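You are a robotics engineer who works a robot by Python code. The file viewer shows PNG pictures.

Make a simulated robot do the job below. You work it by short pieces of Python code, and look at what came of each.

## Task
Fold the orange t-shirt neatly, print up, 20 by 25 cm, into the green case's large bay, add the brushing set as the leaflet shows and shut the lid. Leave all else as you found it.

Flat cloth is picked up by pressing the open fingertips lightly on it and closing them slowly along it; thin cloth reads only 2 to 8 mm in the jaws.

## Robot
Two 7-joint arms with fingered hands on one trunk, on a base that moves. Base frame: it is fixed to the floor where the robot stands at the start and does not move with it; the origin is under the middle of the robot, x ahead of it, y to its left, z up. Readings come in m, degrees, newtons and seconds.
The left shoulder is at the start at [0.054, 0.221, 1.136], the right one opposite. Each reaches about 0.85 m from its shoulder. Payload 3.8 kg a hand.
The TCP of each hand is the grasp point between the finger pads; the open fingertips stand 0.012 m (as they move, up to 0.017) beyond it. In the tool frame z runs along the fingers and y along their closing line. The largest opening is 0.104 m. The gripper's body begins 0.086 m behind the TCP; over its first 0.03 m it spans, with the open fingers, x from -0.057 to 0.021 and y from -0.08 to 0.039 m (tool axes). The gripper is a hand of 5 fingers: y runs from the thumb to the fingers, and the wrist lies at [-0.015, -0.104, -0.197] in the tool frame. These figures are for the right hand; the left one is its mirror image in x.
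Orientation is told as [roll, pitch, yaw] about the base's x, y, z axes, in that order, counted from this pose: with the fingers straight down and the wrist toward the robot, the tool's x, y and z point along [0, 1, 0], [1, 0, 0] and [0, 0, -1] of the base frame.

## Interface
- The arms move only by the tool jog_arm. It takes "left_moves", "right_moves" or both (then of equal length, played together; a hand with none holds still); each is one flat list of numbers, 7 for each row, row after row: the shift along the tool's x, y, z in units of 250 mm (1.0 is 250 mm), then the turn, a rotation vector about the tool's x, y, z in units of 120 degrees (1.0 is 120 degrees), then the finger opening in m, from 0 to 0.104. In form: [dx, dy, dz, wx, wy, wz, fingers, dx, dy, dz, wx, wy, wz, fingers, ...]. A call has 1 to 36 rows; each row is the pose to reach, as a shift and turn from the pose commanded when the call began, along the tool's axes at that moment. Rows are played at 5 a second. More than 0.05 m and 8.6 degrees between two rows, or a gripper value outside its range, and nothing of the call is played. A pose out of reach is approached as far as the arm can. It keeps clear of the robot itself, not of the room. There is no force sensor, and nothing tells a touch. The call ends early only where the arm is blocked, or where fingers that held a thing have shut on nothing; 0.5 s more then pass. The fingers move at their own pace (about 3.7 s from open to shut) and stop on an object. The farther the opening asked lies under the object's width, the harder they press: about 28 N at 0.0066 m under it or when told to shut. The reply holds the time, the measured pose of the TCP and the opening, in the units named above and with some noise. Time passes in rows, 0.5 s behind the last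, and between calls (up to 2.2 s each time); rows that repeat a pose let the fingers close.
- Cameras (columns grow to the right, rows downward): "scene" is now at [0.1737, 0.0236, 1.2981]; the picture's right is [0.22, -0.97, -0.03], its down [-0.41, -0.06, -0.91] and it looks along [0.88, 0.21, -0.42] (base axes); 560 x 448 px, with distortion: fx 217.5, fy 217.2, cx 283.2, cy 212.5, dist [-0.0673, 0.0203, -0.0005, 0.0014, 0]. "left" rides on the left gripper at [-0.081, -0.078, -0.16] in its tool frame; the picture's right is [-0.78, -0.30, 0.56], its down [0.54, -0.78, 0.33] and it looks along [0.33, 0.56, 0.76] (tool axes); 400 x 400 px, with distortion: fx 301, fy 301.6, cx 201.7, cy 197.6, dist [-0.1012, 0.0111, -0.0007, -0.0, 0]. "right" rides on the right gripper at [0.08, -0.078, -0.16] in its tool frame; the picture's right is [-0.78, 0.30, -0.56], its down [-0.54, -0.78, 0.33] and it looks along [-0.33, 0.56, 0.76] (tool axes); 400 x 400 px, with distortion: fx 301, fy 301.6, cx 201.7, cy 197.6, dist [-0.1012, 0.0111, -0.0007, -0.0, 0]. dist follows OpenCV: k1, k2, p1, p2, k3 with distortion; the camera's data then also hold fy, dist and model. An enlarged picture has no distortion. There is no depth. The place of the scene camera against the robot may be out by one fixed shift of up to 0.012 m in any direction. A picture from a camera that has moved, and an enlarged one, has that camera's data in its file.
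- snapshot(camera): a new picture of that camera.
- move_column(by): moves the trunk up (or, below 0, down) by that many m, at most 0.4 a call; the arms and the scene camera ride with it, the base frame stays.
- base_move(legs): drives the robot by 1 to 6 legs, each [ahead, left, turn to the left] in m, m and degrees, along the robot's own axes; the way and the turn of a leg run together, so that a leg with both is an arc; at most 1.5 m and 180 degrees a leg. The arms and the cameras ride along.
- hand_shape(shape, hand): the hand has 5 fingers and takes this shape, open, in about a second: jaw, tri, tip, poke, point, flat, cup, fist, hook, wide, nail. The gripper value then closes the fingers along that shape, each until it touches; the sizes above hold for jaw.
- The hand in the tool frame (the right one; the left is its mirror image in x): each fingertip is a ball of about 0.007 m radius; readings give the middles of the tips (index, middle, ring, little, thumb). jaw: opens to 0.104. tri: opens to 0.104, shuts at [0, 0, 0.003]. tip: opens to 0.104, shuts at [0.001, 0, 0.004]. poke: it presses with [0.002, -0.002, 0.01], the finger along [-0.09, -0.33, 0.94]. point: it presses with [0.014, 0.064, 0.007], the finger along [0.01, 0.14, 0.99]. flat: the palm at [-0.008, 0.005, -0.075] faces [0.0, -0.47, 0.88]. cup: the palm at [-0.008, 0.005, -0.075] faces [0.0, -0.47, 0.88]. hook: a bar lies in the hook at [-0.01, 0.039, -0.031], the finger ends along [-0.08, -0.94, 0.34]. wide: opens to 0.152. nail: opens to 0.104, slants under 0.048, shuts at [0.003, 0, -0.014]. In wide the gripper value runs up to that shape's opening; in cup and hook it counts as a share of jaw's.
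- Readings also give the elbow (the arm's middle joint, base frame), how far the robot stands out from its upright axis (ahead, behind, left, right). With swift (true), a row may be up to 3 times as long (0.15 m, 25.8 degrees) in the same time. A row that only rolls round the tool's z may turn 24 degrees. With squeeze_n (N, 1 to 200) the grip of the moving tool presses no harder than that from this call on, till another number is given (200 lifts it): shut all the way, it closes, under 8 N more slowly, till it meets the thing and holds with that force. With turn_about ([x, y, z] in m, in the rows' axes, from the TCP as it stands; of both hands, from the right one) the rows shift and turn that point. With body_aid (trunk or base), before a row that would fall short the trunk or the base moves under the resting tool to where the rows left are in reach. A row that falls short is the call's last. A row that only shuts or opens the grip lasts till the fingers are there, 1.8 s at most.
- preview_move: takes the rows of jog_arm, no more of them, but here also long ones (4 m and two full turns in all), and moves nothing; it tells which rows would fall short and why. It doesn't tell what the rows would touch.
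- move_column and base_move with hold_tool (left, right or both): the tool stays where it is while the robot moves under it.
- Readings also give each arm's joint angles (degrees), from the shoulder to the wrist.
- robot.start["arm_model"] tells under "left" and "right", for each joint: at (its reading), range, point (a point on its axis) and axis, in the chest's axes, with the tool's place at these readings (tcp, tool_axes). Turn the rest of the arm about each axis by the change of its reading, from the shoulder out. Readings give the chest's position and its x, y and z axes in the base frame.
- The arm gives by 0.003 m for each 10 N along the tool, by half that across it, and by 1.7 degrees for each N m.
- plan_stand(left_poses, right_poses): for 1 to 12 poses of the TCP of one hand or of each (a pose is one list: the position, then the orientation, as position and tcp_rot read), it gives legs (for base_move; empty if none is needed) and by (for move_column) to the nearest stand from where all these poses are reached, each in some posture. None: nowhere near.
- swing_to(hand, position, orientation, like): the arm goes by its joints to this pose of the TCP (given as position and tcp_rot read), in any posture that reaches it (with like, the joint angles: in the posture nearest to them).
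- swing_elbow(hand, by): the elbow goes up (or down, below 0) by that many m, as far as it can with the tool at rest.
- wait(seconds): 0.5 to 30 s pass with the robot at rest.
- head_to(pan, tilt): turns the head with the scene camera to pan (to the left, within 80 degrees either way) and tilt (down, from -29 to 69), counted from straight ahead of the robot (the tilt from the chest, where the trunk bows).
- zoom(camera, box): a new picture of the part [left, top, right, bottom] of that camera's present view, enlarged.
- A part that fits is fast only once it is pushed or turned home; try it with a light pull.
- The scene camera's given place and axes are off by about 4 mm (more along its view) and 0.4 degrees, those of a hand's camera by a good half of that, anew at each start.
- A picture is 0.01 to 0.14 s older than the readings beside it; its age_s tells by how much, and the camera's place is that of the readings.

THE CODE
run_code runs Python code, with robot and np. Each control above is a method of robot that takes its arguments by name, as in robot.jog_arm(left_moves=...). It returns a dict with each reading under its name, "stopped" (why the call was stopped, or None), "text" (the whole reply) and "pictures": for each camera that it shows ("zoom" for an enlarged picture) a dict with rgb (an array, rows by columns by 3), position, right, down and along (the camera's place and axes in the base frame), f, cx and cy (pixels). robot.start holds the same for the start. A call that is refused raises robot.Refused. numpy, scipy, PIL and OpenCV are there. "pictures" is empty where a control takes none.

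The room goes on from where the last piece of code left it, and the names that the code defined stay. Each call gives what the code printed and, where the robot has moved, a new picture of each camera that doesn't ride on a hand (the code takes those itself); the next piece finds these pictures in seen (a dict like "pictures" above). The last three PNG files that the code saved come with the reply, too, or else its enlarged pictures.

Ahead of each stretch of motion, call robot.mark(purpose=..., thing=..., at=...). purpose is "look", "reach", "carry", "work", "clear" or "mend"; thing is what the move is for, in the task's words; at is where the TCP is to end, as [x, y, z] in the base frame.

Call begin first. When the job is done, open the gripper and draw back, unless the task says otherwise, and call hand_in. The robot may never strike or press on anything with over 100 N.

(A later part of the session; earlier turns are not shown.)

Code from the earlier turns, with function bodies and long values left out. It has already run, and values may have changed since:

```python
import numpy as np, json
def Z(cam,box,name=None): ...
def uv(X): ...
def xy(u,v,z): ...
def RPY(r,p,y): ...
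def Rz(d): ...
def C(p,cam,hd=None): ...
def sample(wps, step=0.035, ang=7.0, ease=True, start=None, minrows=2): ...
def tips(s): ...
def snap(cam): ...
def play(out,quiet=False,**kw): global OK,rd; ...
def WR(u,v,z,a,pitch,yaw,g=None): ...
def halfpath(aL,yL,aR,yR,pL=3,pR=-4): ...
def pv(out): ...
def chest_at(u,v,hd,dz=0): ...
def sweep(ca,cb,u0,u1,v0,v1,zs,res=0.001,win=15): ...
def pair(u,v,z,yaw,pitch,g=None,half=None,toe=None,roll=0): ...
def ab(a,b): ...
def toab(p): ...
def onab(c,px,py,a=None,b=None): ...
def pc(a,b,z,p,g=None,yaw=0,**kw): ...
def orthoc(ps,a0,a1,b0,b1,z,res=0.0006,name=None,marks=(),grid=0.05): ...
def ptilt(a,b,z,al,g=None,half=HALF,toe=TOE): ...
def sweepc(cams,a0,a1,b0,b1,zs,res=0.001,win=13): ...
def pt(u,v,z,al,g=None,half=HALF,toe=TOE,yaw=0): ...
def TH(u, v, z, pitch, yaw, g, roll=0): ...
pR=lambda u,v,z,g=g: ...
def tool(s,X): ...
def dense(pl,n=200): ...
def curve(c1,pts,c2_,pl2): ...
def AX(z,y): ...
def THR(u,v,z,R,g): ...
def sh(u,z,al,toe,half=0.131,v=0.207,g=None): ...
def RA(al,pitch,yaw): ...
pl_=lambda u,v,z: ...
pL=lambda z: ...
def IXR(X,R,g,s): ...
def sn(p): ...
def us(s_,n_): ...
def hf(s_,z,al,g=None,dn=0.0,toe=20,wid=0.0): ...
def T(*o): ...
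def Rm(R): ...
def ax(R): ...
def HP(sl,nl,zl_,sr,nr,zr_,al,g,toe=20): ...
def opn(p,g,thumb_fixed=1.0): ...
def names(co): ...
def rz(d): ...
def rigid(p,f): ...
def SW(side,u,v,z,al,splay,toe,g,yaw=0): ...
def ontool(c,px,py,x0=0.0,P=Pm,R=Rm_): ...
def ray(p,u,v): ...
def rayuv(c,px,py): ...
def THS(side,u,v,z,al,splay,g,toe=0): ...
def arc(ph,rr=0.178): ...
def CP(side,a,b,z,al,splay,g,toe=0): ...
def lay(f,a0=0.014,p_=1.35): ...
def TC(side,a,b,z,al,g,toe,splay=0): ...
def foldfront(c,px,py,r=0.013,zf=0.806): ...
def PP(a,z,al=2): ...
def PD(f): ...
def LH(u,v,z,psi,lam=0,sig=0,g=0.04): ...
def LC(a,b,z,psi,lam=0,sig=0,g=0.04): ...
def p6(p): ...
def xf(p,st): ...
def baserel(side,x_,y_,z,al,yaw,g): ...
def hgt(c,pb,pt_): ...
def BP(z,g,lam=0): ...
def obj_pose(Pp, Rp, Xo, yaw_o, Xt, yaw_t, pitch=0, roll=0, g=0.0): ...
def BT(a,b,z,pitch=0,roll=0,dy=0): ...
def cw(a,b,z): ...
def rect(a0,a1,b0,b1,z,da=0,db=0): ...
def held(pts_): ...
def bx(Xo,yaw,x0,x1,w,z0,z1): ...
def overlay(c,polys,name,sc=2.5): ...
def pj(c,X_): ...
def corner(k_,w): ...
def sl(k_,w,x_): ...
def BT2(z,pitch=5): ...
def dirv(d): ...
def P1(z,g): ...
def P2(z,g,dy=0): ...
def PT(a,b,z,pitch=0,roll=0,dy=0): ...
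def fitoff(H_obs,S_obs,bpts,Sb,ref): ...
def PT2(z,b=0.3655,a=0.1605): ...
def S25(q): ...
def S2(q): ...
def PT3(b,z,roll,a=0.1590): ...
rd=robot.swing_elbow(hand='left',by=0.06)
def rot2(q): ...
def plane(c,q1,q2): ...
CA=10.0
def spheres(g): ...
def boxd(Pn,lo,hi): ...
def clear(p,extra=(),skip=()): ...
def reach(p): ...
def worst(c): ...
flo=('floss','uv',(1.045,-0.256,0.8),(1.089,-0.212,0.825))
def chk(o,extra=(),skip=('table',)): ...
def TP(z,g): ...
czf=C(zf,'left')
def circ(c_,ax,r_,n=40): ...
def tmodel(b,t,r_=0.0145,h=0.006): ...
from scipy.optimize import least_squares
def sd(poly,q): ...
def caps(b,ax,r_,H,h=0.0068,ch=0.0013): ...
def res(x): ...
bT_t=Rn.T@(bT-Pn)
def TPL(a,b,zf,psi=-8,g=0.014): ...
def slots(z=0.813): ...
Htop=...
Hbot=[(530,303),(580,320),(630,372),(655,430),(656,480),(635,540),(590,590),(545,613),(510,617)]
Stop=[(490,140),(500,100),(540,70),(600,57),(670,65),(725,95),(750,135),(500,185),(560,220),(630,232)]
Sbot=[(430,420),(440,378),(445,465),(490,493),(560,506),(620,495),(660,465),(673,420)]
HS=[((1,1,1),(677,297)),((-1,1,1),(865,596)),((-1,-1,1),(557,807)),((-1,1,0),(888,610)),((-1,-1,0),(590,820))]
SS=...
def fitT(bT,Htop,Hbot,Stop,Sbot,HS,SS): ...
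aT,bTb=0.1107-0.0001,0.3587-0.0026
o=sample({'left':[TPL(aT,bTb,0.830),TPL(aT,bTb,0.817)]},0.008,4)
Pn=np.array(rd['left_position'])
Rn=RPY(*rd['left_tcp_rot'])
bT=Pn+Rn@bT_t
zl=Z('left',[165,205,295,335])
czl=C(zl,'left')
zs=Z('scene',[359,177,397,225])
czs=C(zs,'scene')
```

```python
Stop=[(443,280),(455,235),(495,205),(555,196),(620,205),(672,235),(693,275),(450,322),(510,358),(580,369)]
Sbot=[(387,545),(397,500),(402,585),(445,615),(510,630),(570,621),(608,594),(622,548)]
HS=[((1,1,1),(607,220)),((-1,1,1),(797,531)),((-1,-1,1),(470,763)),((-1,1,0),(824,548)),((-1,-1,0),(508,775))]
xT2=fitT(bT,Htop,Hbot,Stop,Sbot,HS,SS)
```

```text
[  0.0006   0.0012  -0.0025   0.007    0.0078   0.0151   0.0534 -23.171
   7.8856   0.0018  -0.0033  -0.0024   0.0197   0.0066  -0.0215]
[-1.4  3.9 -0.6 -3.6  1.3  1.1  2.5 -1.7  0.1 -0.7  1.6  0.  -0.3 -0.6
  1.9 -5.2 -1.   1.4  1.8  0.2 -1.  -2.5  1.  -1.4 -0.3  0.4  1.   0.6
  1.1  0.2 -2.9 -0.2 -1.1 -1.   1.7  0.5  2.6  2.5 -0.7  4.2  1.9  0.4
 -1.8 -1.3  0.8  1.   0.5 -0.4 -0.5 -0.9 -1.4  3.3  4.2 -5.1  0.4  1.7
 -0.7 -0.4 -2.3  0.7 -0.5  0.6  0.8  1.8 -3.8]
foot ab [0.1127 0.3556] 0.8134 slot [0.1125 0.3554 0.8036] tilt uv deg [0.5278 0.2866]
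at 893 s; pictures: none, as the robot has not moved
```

```python
o=sample({'left':[TPL(aT-0.0002,bTb-0.0001,0.8068)]},0.004,4)
play(o)
zl=Z('left',[165,205,295,335]); czl=C(zl,'left'); overlay(czl,[],'o1.png',1.5)
zs=Z('scene',[359,177,397,225]); czs=C(zs,'scene'); overlay(czs,[],'o2.png',2)
```

```text
t 894.5 stopped None chest [ 0.2372 -0.3058  1.0785]
left uvz [ 0.7429 -0.6446  0.8467] err mm [-0.2 -0.2 -0.6] rot [-1.  -6.2  2. ] open 0.0194 q [89, 9, -77, 74, 30, -101, 94]
right uvz [ 0.448  -0.7178  0.847 ] err mm [ 0.5 -0.2 -0.2] rot [  2.6 -52.5 -26. ] open 0.0445 q [-29, 24, 8, 144, 8, -10, 16]
at 895 s; pictures: scene, o1.png, o2.png
```

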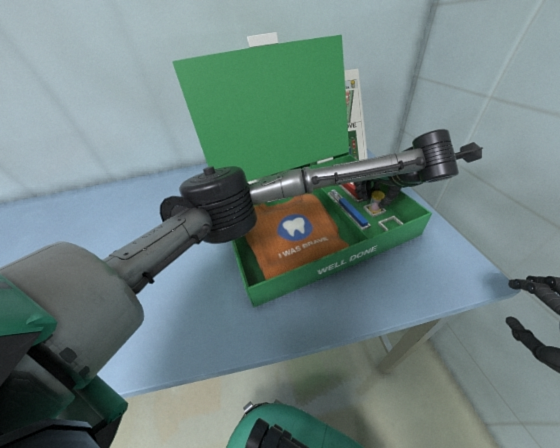

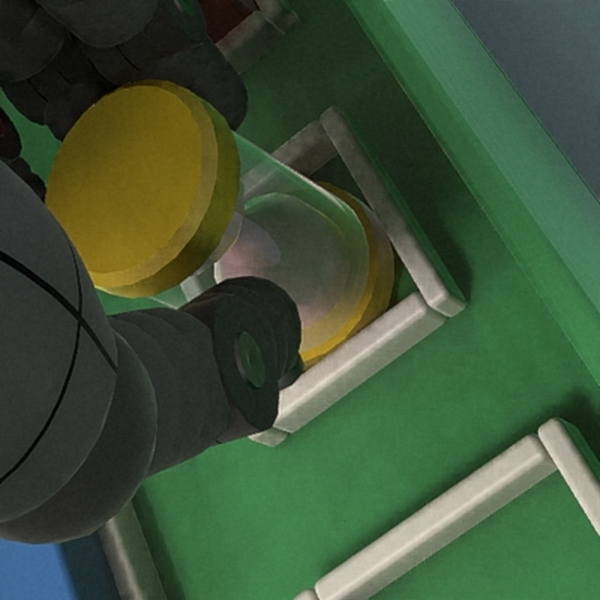

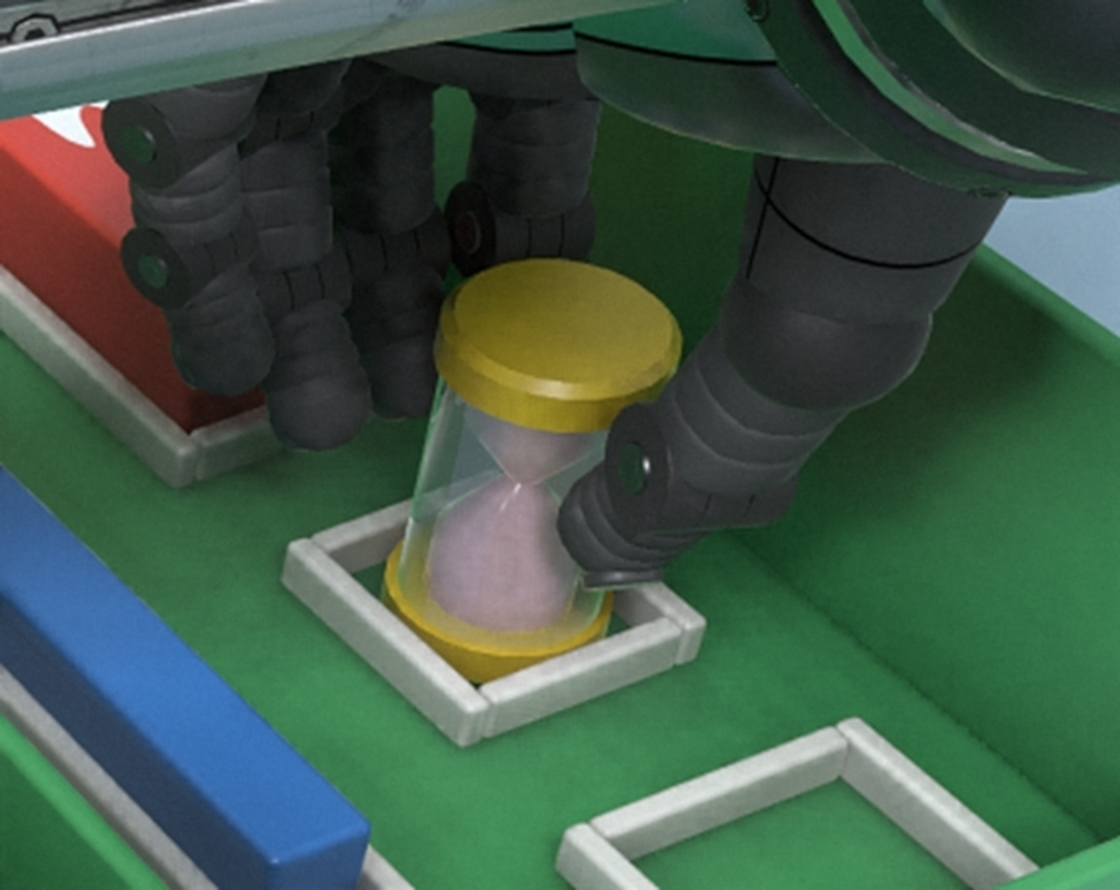

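```python
FC=np.array([1.0652,-0.2387]); psiF=-38.0
def FP(z,g,du=0,dv=0,lam=6,sig=0):
    p=LH(FC[0]+du,FC[1]+dv,z,psiF,lam,sig,g); p[0]=p[0]-0.0025*p[1][:,0]-0.0035*p[1][:,2]*np.array([1,1,0]); return p
for g_ in (0.056,0.034):
    p=FP(0.821,g_); print({k:round(v,4) for k,v in clear(p).items()},reach(p))
def timer_clear(p):
    S=spheres(p[2]); X=p[0]+S[:,:3]@p[1].T; c_=cw(0.1107,0.3587,0.8); r_=np.linalg.norm((X-c_)[:,:2],axis=1)-0.0151; dz=X[:,2]-0.8595
    d=np.where((r_>0)&(dz>0),np.hypot(r_,dz),np.maximum(r_,dz))-S[:,3]; return round(float(d.min()),4),int(d.argmin())
pk=FP(0.821,0.034)
Xo=xy(*FC,0.803)
# object frame for the place: heading = case's a axis; at pick that heading is psiF+90
for roll in (15,18,20,23):
  for pitch in (0,5):
    r_=np.radians(roll); Xt=cw(0.0447,0.3403+0.01775*np.cos(r_),0.807+0.01775*np.sin(r_)+0.01775*np.sin(np.radians(pitch)))
    p=obj_pose(pk[0],pk[1],Xo,psiF+90,Xt,CA,pitch,-roll,0.034)
    c_=clear(p,(),('table',)); print(roll,pitch,{k:round(v,4) for k,v in c_.items() if v<0.03},timer_clear(p),round(reach(p),3),np.round(toab(uv(p[0])[:2]),4),round(p[0][2],4))
way=[TPL(aT,bTb,0.825,g=0.044),TPL(aT,bTb-0.004,0.850,g=0.046),LC(0.118,0.25,0.922,-13,7,0,0.05),LC(0.145,0.08,0.94,-24,7,0,0.056),LH(0.80,-0.168,0.94,-28,7,0,0.056),LH(0.90,-0.135,0.915,-35,7,0,0.056),LH(1.0,-0.15,0.89,-38,6,0,0.056),FP(0.868,0.056,-0.004,0.035)]
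o=sample({'left':way},0.03,5,start={'left':TPL(aT,bTb,0.8068,g=0.044)})
for p in o['left']: print(np.round(uv(p[0]),3),worst(clear(p,[flo],('table',))),timer_clear(p),round(reach(p),3))
```

```text
{'lid': 0.0088, 'leaf': 0.0428, 'table': 0.0034, 'back': 0.1033, 'front': 0.3578, 'left': 0.1033, 'right': 0.394, 'div': 0.2859, 'shirt': 0.1419, 'brush': 0.3367, 'paste': 0.3616} 0.5804787725941971
{'lid': 0.0088, 'leaf': 0.0495, 'table': 0.0045, 'back': 0.1033, 'front': 0.3578, 'left': 0.1033, 'right': 0.394, 'div': 0.2859, 'shirt': 0.1419, 'brush': 0.3367, 'paste': 0.3616} 0.5804787725941971
15 0 {'front': 0.0249, 'right': 0.0031, 'div': 0.0245, 'brush': 0.0144} (0.0053, 14) 0.437 [0.0423 0.3524] 0.8289
15 5 {'front': 0.0198, 'right': 0.0036, 'div': 0.0252, 'brush': 0.0161} (0.0084, 14) 0.43 [0.0408 0.3524] 0.8301
18 0 {'front': 0.0249, 'right': 0.007, 'div': 0.0206, 'brush': 0.0139} (0.0044, 14) 0.432 [0.0423 0.3512] 0.8295
18 5 {'front': 0.0201, 'right': 0.0076, 'div': 0.0216, 'brush': 0.0154} (0.0076, 14) 0.425 [0.0408 0.3512] 0.8308
20 0 {'front': 0.0249, 'right': 0.0097, 'div': 0.018, 'shirt': 0.0288, 'brush': 0.0136} (0.0039, 14) 0.428 [0.0423 0.3505] 0.8299
20 5 {'front': 0.0203, 'right': 0.0101, 'div': 0.019, 'shirt': 0.0294, 'brush': 0.0149} (0.0072, 14) 0.422 [0.0408 0.3504] 0.8311
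23 0 {'front': 0.0249, 'right': 0.0125, 'div': 0.0141, 'shirt': 0.0247, 'brush': 0.0133} (0.0032, 14) 0.424 [0.0423 0.3492] 0.8304
23 5 {'front': 0.0206, 'right': 0.0125, 'div': 0.0151, 'shirt': 0.0253, 'brush': 0.0144} (0.0066, 14) 0.418 [0.0409 0.3492] 0.8316
[ 0.743 -0.644  0.858] ('paste', 0.0211) (0.0034, 0) 0.53
[ 0.743 -0.643  0.881] ('right', 0.0262) (0.0156, 17) 0.528
[ 0.742 -0.632  0.899] ('right', 0.043) (0.0317, 17) 0.517
[ 0.739 -0.606  0.909] ('right', 0.0703) (0.0472, 0) 0.49
[ 0.736 -0.572  0.916] ('div', 0.0661) (0.0705, 0) 0.457
[ 0.734 -0.539  0.922] ('shirt', 0.0668) (0.0974, 0) 0.425
[ 0.731 -0.51   0.926] ('shirt', 0.0713) (0.1229, 0) 0.396
[ 0.727 -0.48   0.931] ('shirt', 0.0756) (0.1497, 0) 0.367
[ 0.723 -0.449  0.934] ('shirt', 0.0793) (0.1774, 0) 0.338
[ 0.722 -0.42   0.937] ('shirt', 0.0823) (0.2049, 0) 0.312
[ 0.723 -0.391  0.939] ('shirt', 0.0842) (0.2317, 0) 0.29
[ 0.73  -0.363  0.94 ] ('left', 0.0782) (0.2573, 0) 0.276
[ 0.74  -0.335  0.94 ] ('left', 0.0621) (0.2836, 0) 0.267
[ 0.75  -0.305  0.94 ] ('left', 0.0539) (0.312, 0) 0.263
[ 0.761 -0.275  0.94 ] ('left', 0.0573) (0.3413, 0) 0.263
[ 0.772 -0.245  0.94 ] ('lid', 0.0568) (0.3705, 0) 0.269
[ 0.782 -0.217  0.94 ] ('lid', 0.0524) (0.3983, 0) 0.279
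[ 0.791 -0.191  0.94 ] ('lid', 0.0586) (0.4237, 0) 0.292
[ 0.8   -0.169  0.94 ] ('lid', 0.0699) (0.4456, 0) 0.306
[ 0.816 -0.152  0.937] ('lid', 0.0771) (0.4635, 0) 0.328
[ 0.846 -0.141  0.93 ] ('lid', 0.0763) (0.4783, 0) 0.361
[ 0.879 -0.136  0.921] ('lid', 0.0784) (0.4903, 1) 0.397
[ 0.908 -0.135  0.913] ('lid', 0.0842) (0.4984, 1) 0.428
[ 0.936 -0.137  0.906] ('lid', 0.0888) (0.4998, 29) 0.457
[ 0.966 -0.141  0.899] ('floss', 0.0943) (0.4993, 29) 0.487
[ 0.994 -0.148  0.892] ('floss', 0.0732) (0.4978, 29) 0.515
[ 1.018 -0.159  0.884] ('floss', 0.0566) (0.4914, 29) 0.538
[ 1.039 -0.179  0.877] ('lid', 0.0381) (0.478, 29) 0.556
[ 1.053 -0.196  0.871] ('lid', 0.0214) (0.4651, 29) 0.569
[ 1.059 -0.205  0.868] ('lid', 0.0151) (0.4587, 29) 0.574
at 895 s; pictures: none, as the robot has not moved
```

```python
psiF=-42.0
for sg in (0,1.5,3):
    p=FP(0.821,0.056,sig=sg); print(sg,worst(clear(p,(),('table',))),reach(p))
rel=TPL(aT-0.0002,bTb-0.0001,0.8068,g=0.048)
way=[TPL(aT,bTb,0.825,g=0.048),TPL(aT,bTb-0.004,0.850,g=0.048),LC(0.118,0.25,0.922,-13,7,0,0.052),LC(0.145,0.08,0.94,-24,7,0,0.056),LH(0.80,-0.168,0.94,-28,7,0,0.056),LH(0.90,-0.135,0.915,-36,7,0,0.056),LH(1.0,-0.15,0.89,-41,6,0,0.056),FP(0.866,0.056,-0.008,0.04,sig=1)]
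o=sample({'left':way},0.03,5,start={'left':rel})
print(chk(o,[flo]))
robot.mark(purpose='clear',thing='timer of the brushing set',at=way[1][0].tolist())
play({'left':[rel]*3},quiet=True)
print(rd['left_opening'])
if rd['left_opening']>0.043:
    robot.mark(purpose='reach',thing='floss of the brushing set',at=FP(0.821,0.056)[0].tolist())
    play(o)
    print(rd['left_elbow'])
    cl=snap('left'); cl_f=C(cl,'left')
    def fbox(c2,yaw,zt=0.825,h=0.022,w=0.01775):
        e1=np.array([np.cos(np.radians(yaw)),np.sin(np.radians(yaw))]); e2=np.array([-e1[1],e1[0]])
        cs=[c2+w*(i*e1+j*e2) for i,j in [(1,1),(1,-1),(-1,-1),(-1,1),(1,1)]]
        return [([xy(*c_,zt) for c_ in cs],'blue'),([xy(*c_,zt-h) for c_ in cs],'red')]
    overlay(cl_f,fbox(FC,-38),'o1.png',2.5)
    zs=Z('scene',[335,170,415,240],'o2.png')
```

```text
0 ('lid', 0.0108) 0.5866929953746421
1.5 ('lid', 0.0139) 0.5902878932838745
3 ('lid', 0.0172) 0.5939240947650962
(0, ('paste', 0.0202), 0.58)
0.0467
t 903.0 stopped None chest [ 0.2372 -0.3055  1.0784]
left uvz [ 1.0553 -0.2007  0.866 ] err mm [-0.  -0.4 -0. ] rot [ -1.   -5.9 -42. ] open 0.0559 q [86, 68, -66, 54, 99, -54, -27]
right uvz [ 0.448  -0.7176  0.8472] err mm [0.4 0.1 0. ] rot [  2.6 -52.5 -26. ] open 0.0445 q [-29, 24, 8, 144, 8, -10, 16]
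[0.6269, 0.2019, 1.04]
at 903 s; pictures: scene, o1.png, o2.png
```

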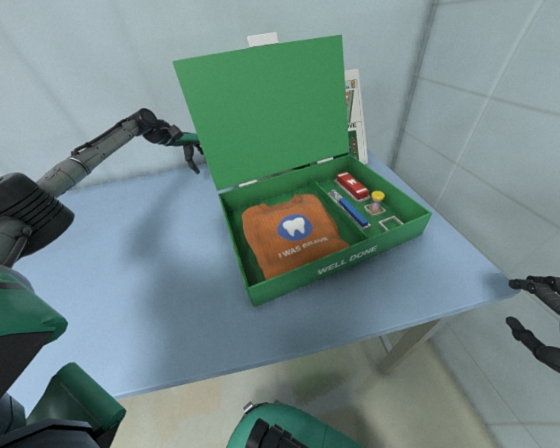

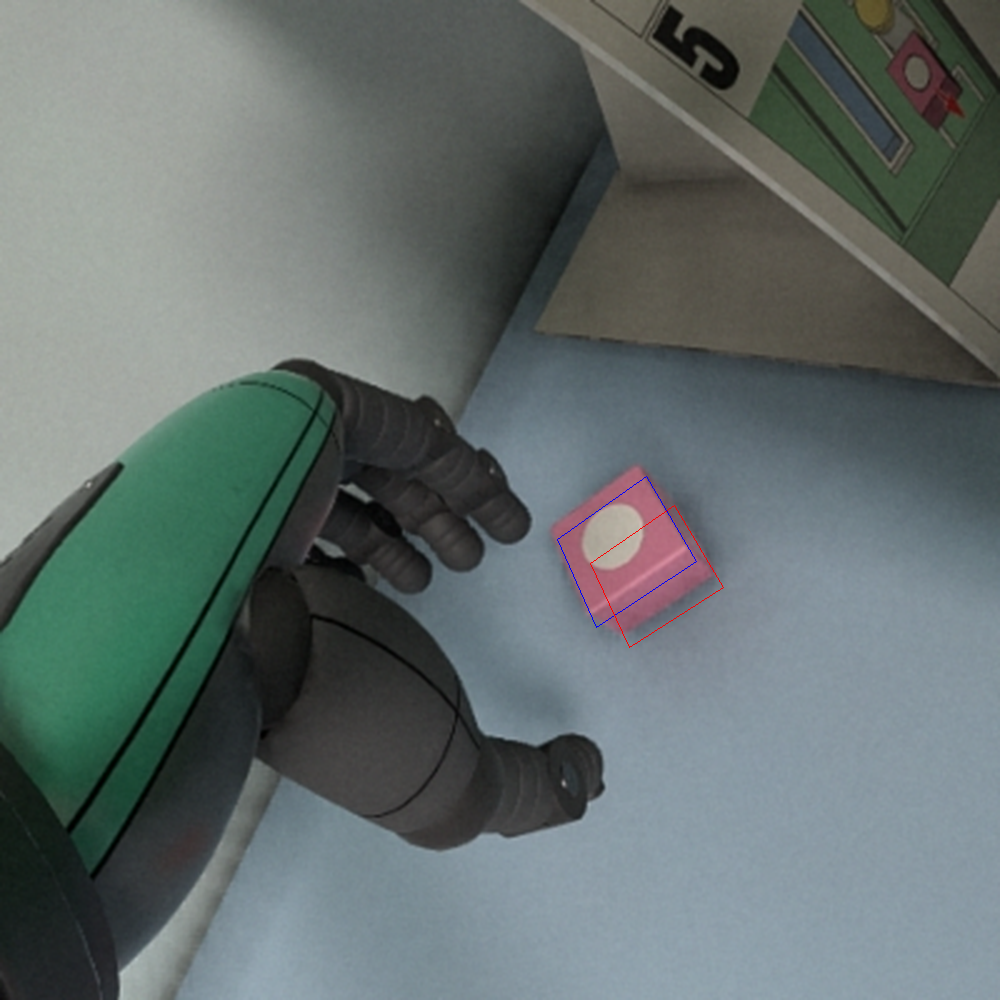

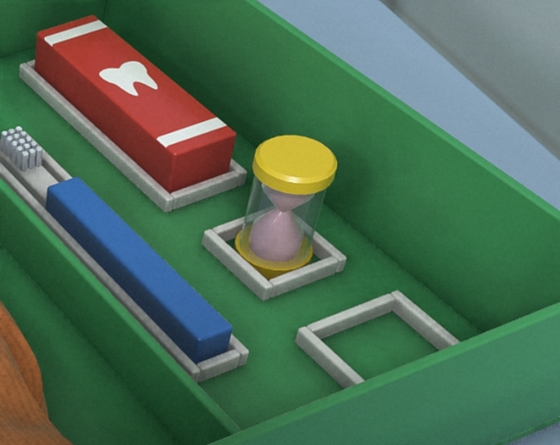

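```python
zf2=Z('left',[210,175,300,265]); czf2=C(zf2,'left'); overlay(czf2,[],'o1.png',2.5); overlay(czf,[],'o2.png',2.5)
zs=Z('scene',[150,100,240,190],'o3.png')
```

```text
at 903 s; pictures: o1.png, o2.png, o3.png
```

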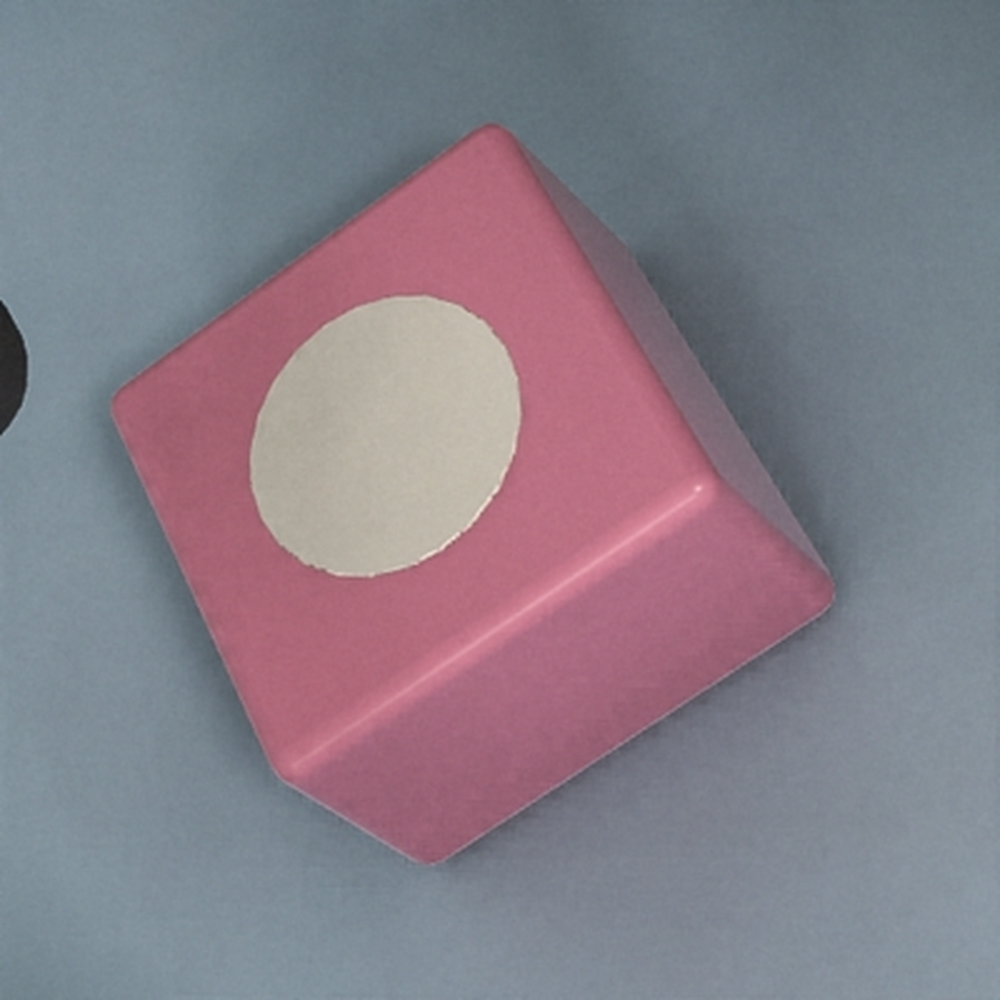

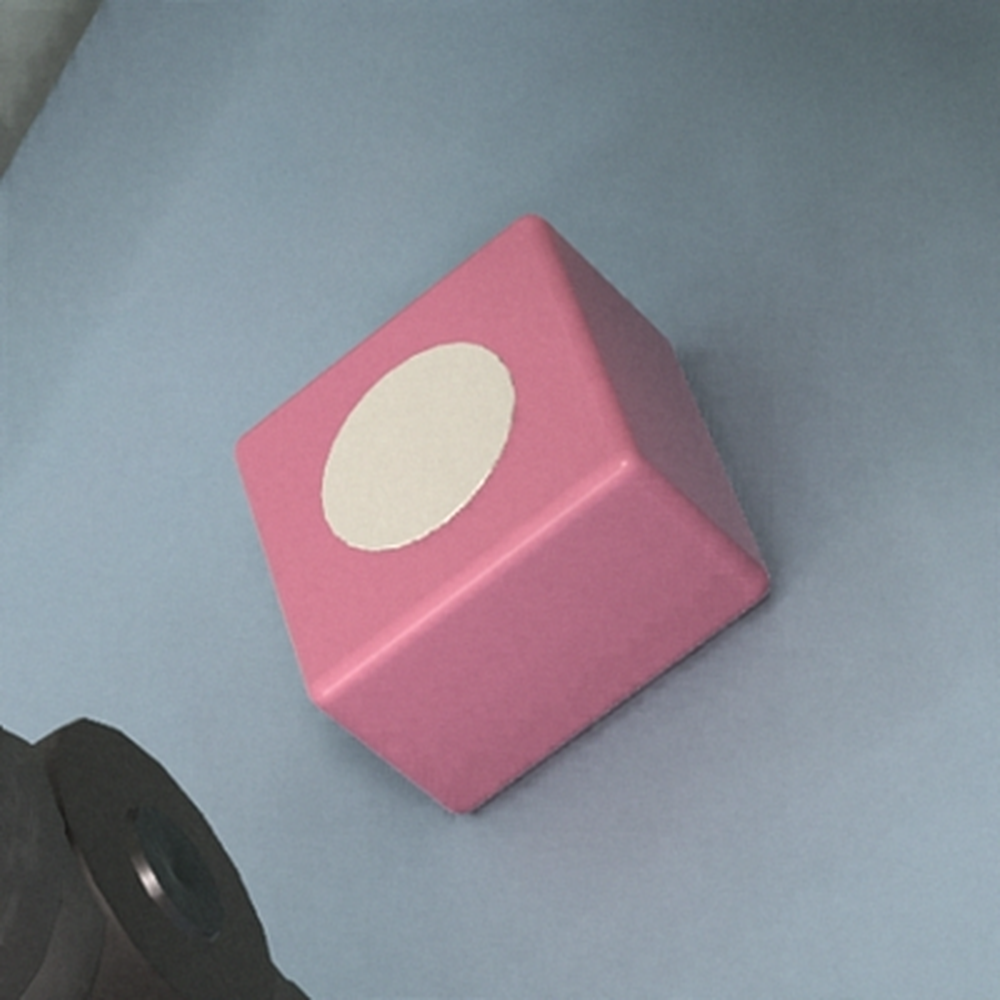

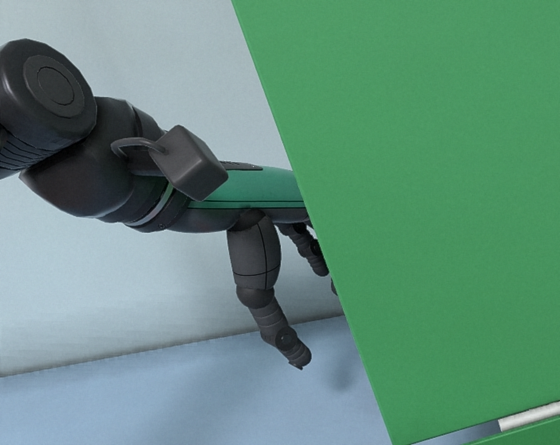

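```python
K={'A':(1,-1),'B':(-1,-1),'C':(-1,1),'D':(1,1)}
O2=[('A',1,(497,117)),('B',1,(712,482)),('C',1,(278,774)),('D',1,(106,399)),('B',0,(840,598)),('C',0,(427,870)),('A',0,(634,258))]
O1=[('A',1,(534,208)),('B',1,(638,462)),('C',1,(310,701)),('D',1,(233,446)),('B',0,(774,588)),('C',0,(462,819)),('A',0,(675,345))]
def cn(x,k,t):
    y=np.radians(x[3]); e1=np.array([np.cos(y),np.sin(y)]); e2=np.array([-e1[1],e1[0]]); i,j=K[k]
    return xy(*(x[:2]+i*x[4]/2*e1+j*x[5]/2*e2),x[2]+t*x[6])
def res(x): return np.concatenate([(pj(c_,cn(x,k,t))+0.5)*2.5-q for c_,O in [(czf,O1),(czf2,O2)] for k,t,q in O])
f_=least_squares(res,[*FC,0.803,-38,0.0355,0.0355,0.022],x_scale=[1e-3]*3+[1]+[1e-3]*3); print(np.round(f_.x,4),np.round(f_.fun,1))
for zb in (0.799,0.801,0.803,0.805):
    g_=least_squares(lambda y: np.concatenate([(pj(czf2,cn(np.array([y[0],y[1],zb,*y[2:]]),k,t))+0.5)*2.5-q for k,t,q in O2]),[*FC,-38,0.0355,0.0355,0.022],x_scale=[1e-3]*2+[1]+[1e-3]*3); print(zb,np.round(g_.x,4),round(g_.cost,1))
```

```text
[  1.0743  -0.2427   0.7948 -37.8549   0.0367   0.0376   0.0235] [  8.6  -6.2   3.9 -13.2   5.2  -9.4   4.7  -7.7  11.3  -3.3   5.1  -5.4
   6.6  -5.4  -3.5  11.   -2.3   6.6  -6.4   5.1  -1.7   7.2  -4.1   8.9
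  -5.6   3.5 -12.1   0.1]
0.799 [  1.0713  -0.2423 -37.8731   0.0358   0.0369   0.0237] 51.9
0.801 [  1.07    -0.2419 -37.8731   0.0355   0.0366   0.0235] 51.9
0.803 [  1.0688  -0.2415 -37.8731   0.0351   0.0362   0.0233] 51.9
0.805 [  1.0675  -0.241  -37.8731   0.0348   0.0359   0.023 ] 51.9
at 903 s; pictures: none, as the robot has not moved
```

```python
FC=np.array([1.0700,-0.2419]); psiF=-41.0
flo=('floss','uv',(FC[0]-0.018,FC[1]-0.018,0.8),(FC[0]+0.018,FC[1]+0.018,0.825))
way=[FP(0.850,0.056,-0.002,0.009),FP(0.836,0.056),FP(0.822,0.056)]
o=sample({'left':way},0.012,5)
for p in o['left']: print(np.round(uv(p[0]),3),worst(clear(p,(),('table',))),round(reach(p),3))
r_=pv(o); print(r_)
```

```text
[ 1.057 -0.205  0.865] ('lid', 0.0254) 0.581
[ 1.06  -0.213  0.863] ('lid', 0.018) 0.582
[ 1.063 -0.223  0.858] ('lid', 0.011) 0.584
[ 1.065 -0.232  0.852] ('lid', 0.0073) 0.585
[ 1.067 -0.239  0.845] ('lid', 0.0072) 0.587
[ 1.068 -0.244  0.835] ('lid', 0.0099) 0.589
[ 1.068 -0.244  0.826] ('lid', 0.0123) 0.589
[ 1.068 -0.244  0.822] ('lid', 0.0134) 0.59
every row is in reach
at 903 s; pictures: scene
```

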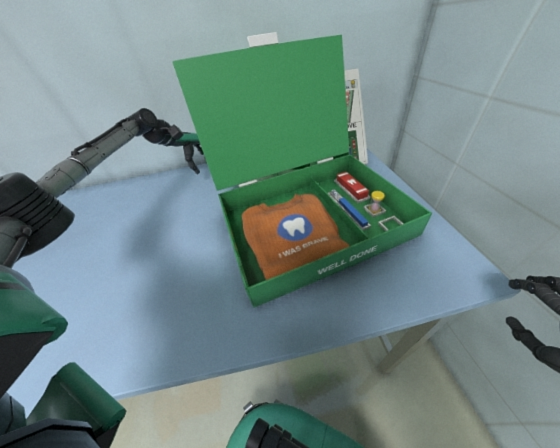

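```python
way=[FP(0.846,0.056,0.0,0.015,sig=1.5),FP(0.833,0.056,0.001,0.003,sig=1),FP(0.822,0.056)]
o=sample({'left':way},0.012,5)
print(chk(o)); r_=pv(o); print(r_)
if 'every row' in str(r_):
    play(o); print(tips('left'))
    zf3=Z('left',[165,205,275,315]); czf3=C(zf3,'left'); overlay(czf3,fbox(FC,-37.9,0.8245,0.0235,0.018),'o1.png',2.5)
    zs=Z('scene',[150,100,240,190],'o3.png')
```

```text
(6, ('lid', 0.0133), 0.592)
every row is in reach
t 904.8 stopped None chest [ 0.2373 -0.3056  1.0783]
left uvz [ 1.0683 -0.2436  0.8216] err mm [ 0.2 -0.  -0.4] rot [ -0.1  -5.8 -41.2] open 0.0559 q [86, 60, -70, 48, 98, -48, -26]
right uvz [ 0.4481 -0.7177  0.8471] err mm [ 0.5 -0.1 -0.1] rot [  2.6 -52.5 -26. ] open 0.0445 q [-29, 24, 8, 144, 8, -10, 16]
[[ 1.0915 -0.2705  0.8211]
 [ 1.1027 -0.2583  0.8209]
 [ 1.1139 -0.247   0.8251]
 [ 1.123  -0.2355  0.8372]
 [ 1.0411 -0.22    0.815 ]]
at 905 s; pictures: scene, o1.png, o3.png
```

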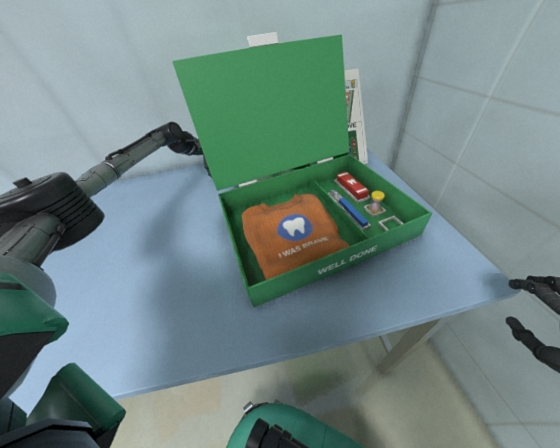

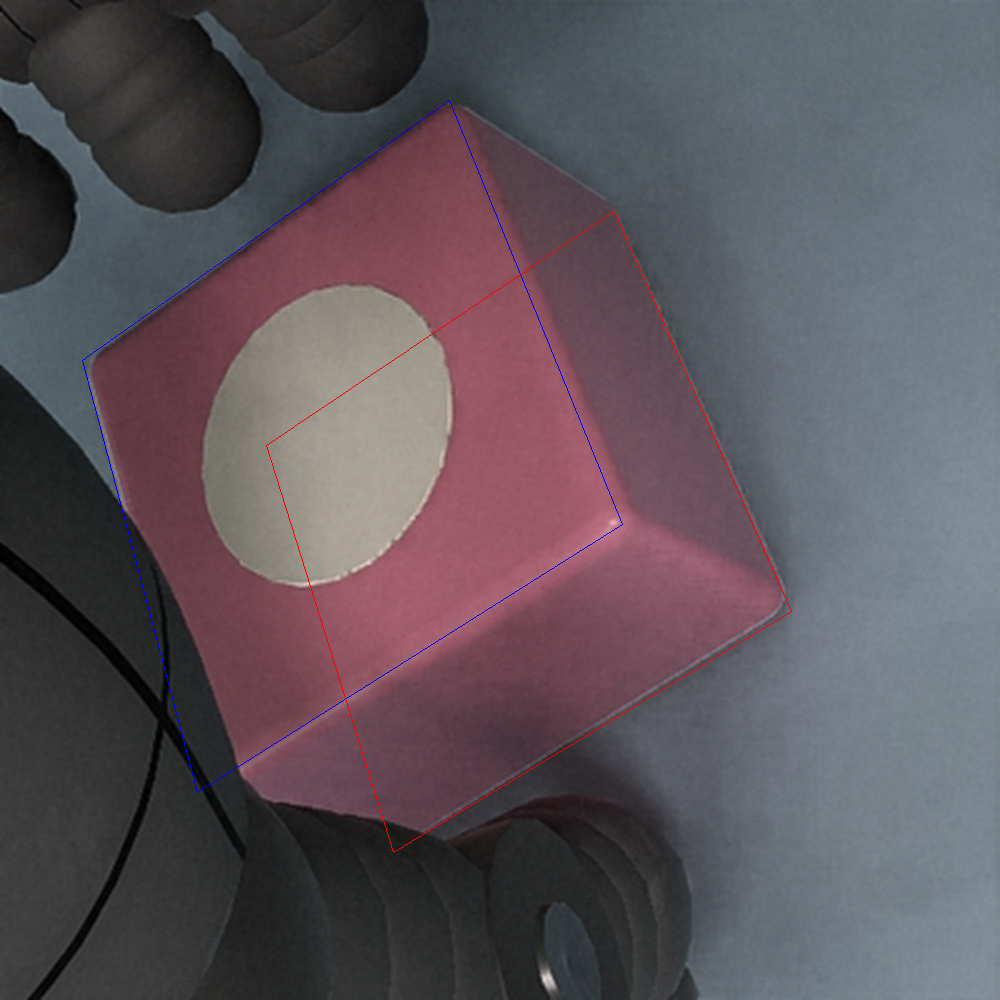

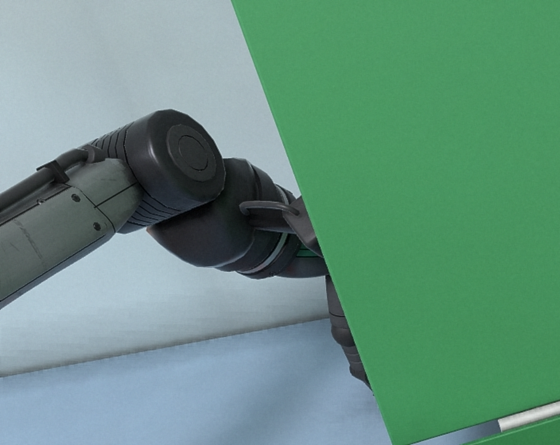

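```python
gF=0.029
play({'left':[FP(0.8205,0.050),FP(0.820,gF)]+[FP(0.820,gF)]*4},squeeze_n=6); print(tips('left'))
zf3=Z('left',[165,205,275,315]); czf3=C(zf3,'left'); overlay(czf3,fbox(FC,-41,0.8245,0.0235,0.018),'o1.png',2.5)
```

```text
t 906.5 stopped None chest [ 0.2372 -0.3056  1.0783]
left uvz [ 1.0679 -0.2433  0.8201] err mm [-0.2  0.2  0.1] rot [ -0.1  -5.8 -41.2] open 0.037 q [86, 60, -70, 48, 98, -47, -26]
right uvz [ 0.4481 -0.7177  0.8471] err mm [ 0.5 -0.1 -0.1] rot [  2.6 -52.5 -26. ] open 0.0445 q [-29, 24, 8, 144, 8, -10, 16]
[[ 1.0833 -0.2649  0.8181]
 [ 1.0946 -0.2525  0.819 ]
 [ 1.102  -0.2368  0.8216]
 [ 1.1126 -0.2259  0.8345]
 [ 1.0502 -0.2274  0.8161]]
at 907 s; pictures: scene, o1.png
```

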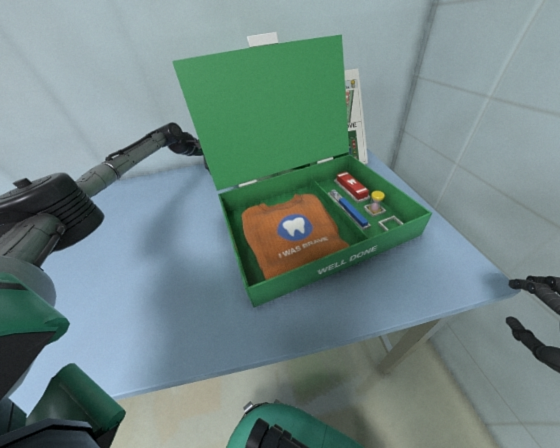

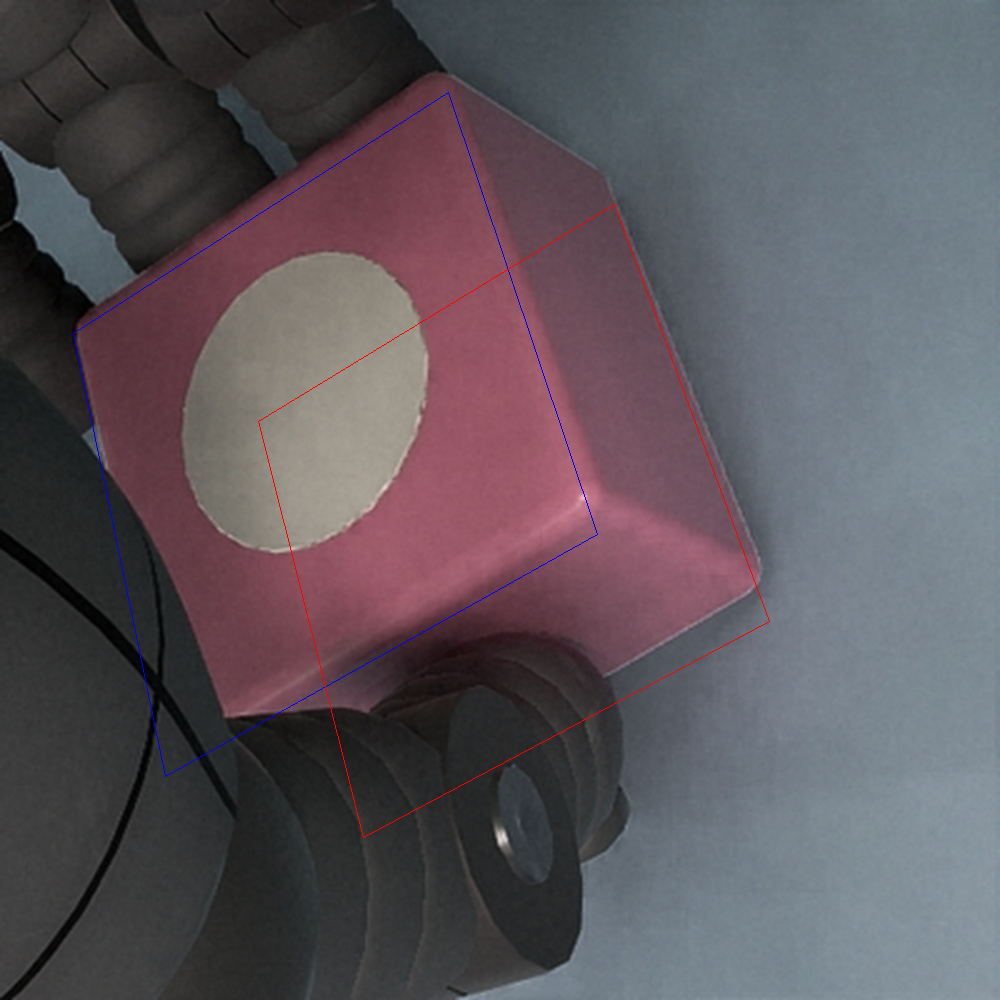

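```python
O3=[('A',1,(442,65)),('B',1,(601,501)),('D',1,(71,322)),('B',0,(767,584)),('A',0,(604,170))]
g_=least_squares(lambda y: np.concatenate([(pj(czf3,cn(np.array([y[0],y[1],0.801,*y[2:]]),k,t))+0.5)*2.5-q for k,t,q in O3]),[*FC,-38,0.0355,0.0355,0.022],x_scale=[1e-3]*2+[1]+[1e-3]*3); print(np.round(g_.x,4),np.round(g_.fun,1))
P_pick=np.array(rd['left_position']); R_pick=RPY(*rd['left_tcp_rot']); XoF=xy(g_.x[0],g_.x[1],0.801); yawF=g_.x[2]
robot.mark(purpose='carry',thing='floss of the brushing set',at=cw(0.0423,0.351,0.83).tolist())
way=[FP(0.832,gF,0.001,0.003,sig=1),FP(0.848,gF,0.0,0.018,sig=1.5),FP(0.872,gF,-0.015,0.05,sig=1),LH(1.0,-0.15,0.895,-41,6,0,gF),LH(0.90,-0.135,0.92,-44,7,0,gF)]
o=sample({'left':way},0.018,5); print(chk(o))
play(o); print(tips('left'))
zf4=Z('left',[165,205,275,315]); czf4=C(zf4,'left')
def fheld():
    x=np.array([g_.x[0],g_.x[1],0.801,*g_.x[2:]])
    return [(held([cn(x,k,t) for k in 'ABCDA']),col) for t,col in [(1,'blue'),(0,'red')]]
overlay(czf4,fheld(),'o1.png',2.5)
zs=Z('scene',[150,160,190,200]); czs=C(zs,'scene'); overlay(czs,fheld(),'o2.png',2)
```

```text
[  1.0718  -0.2434 -39.6364   0.0367   0.0367   0.0225] [ 1.9  0.5  2.6 -1.6 -2.1 -3.2 -0.1  0.7 -3.   3.9]
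(0, ('lid', 0.0137), 0.592)
t 910.4 stopped None chest [ 0.2372 -0.3055  1.0785]
left uvz [ 0.8998 -0.135   0.9199] err mm [-0.2  0.  -0.1] rot [ -0.  -7. -44.] open 0.0363 q [86, 106, -71, 102, 106, -48, -16]
right uvz [ 0.448  -0.7177  0.8471] err mm [ 0.4 -0.  -0.1] rot [  2.5 -52.5 -26. ] open 0.0445 q [-29, 24, 8, 144, 8, -10, 16]
[[ 0.9141 -0.1573  0.9184]
 [ 0.9263 -0.1446  0.9203]
 [ 0.9323 -0.129   0.9227]
 [ 0.945  -0.1196  0.9349]
 [ 0.8823 -0.1187  0.9147]]
at 910 s; pictures: scene, o1.png, o2.png
```

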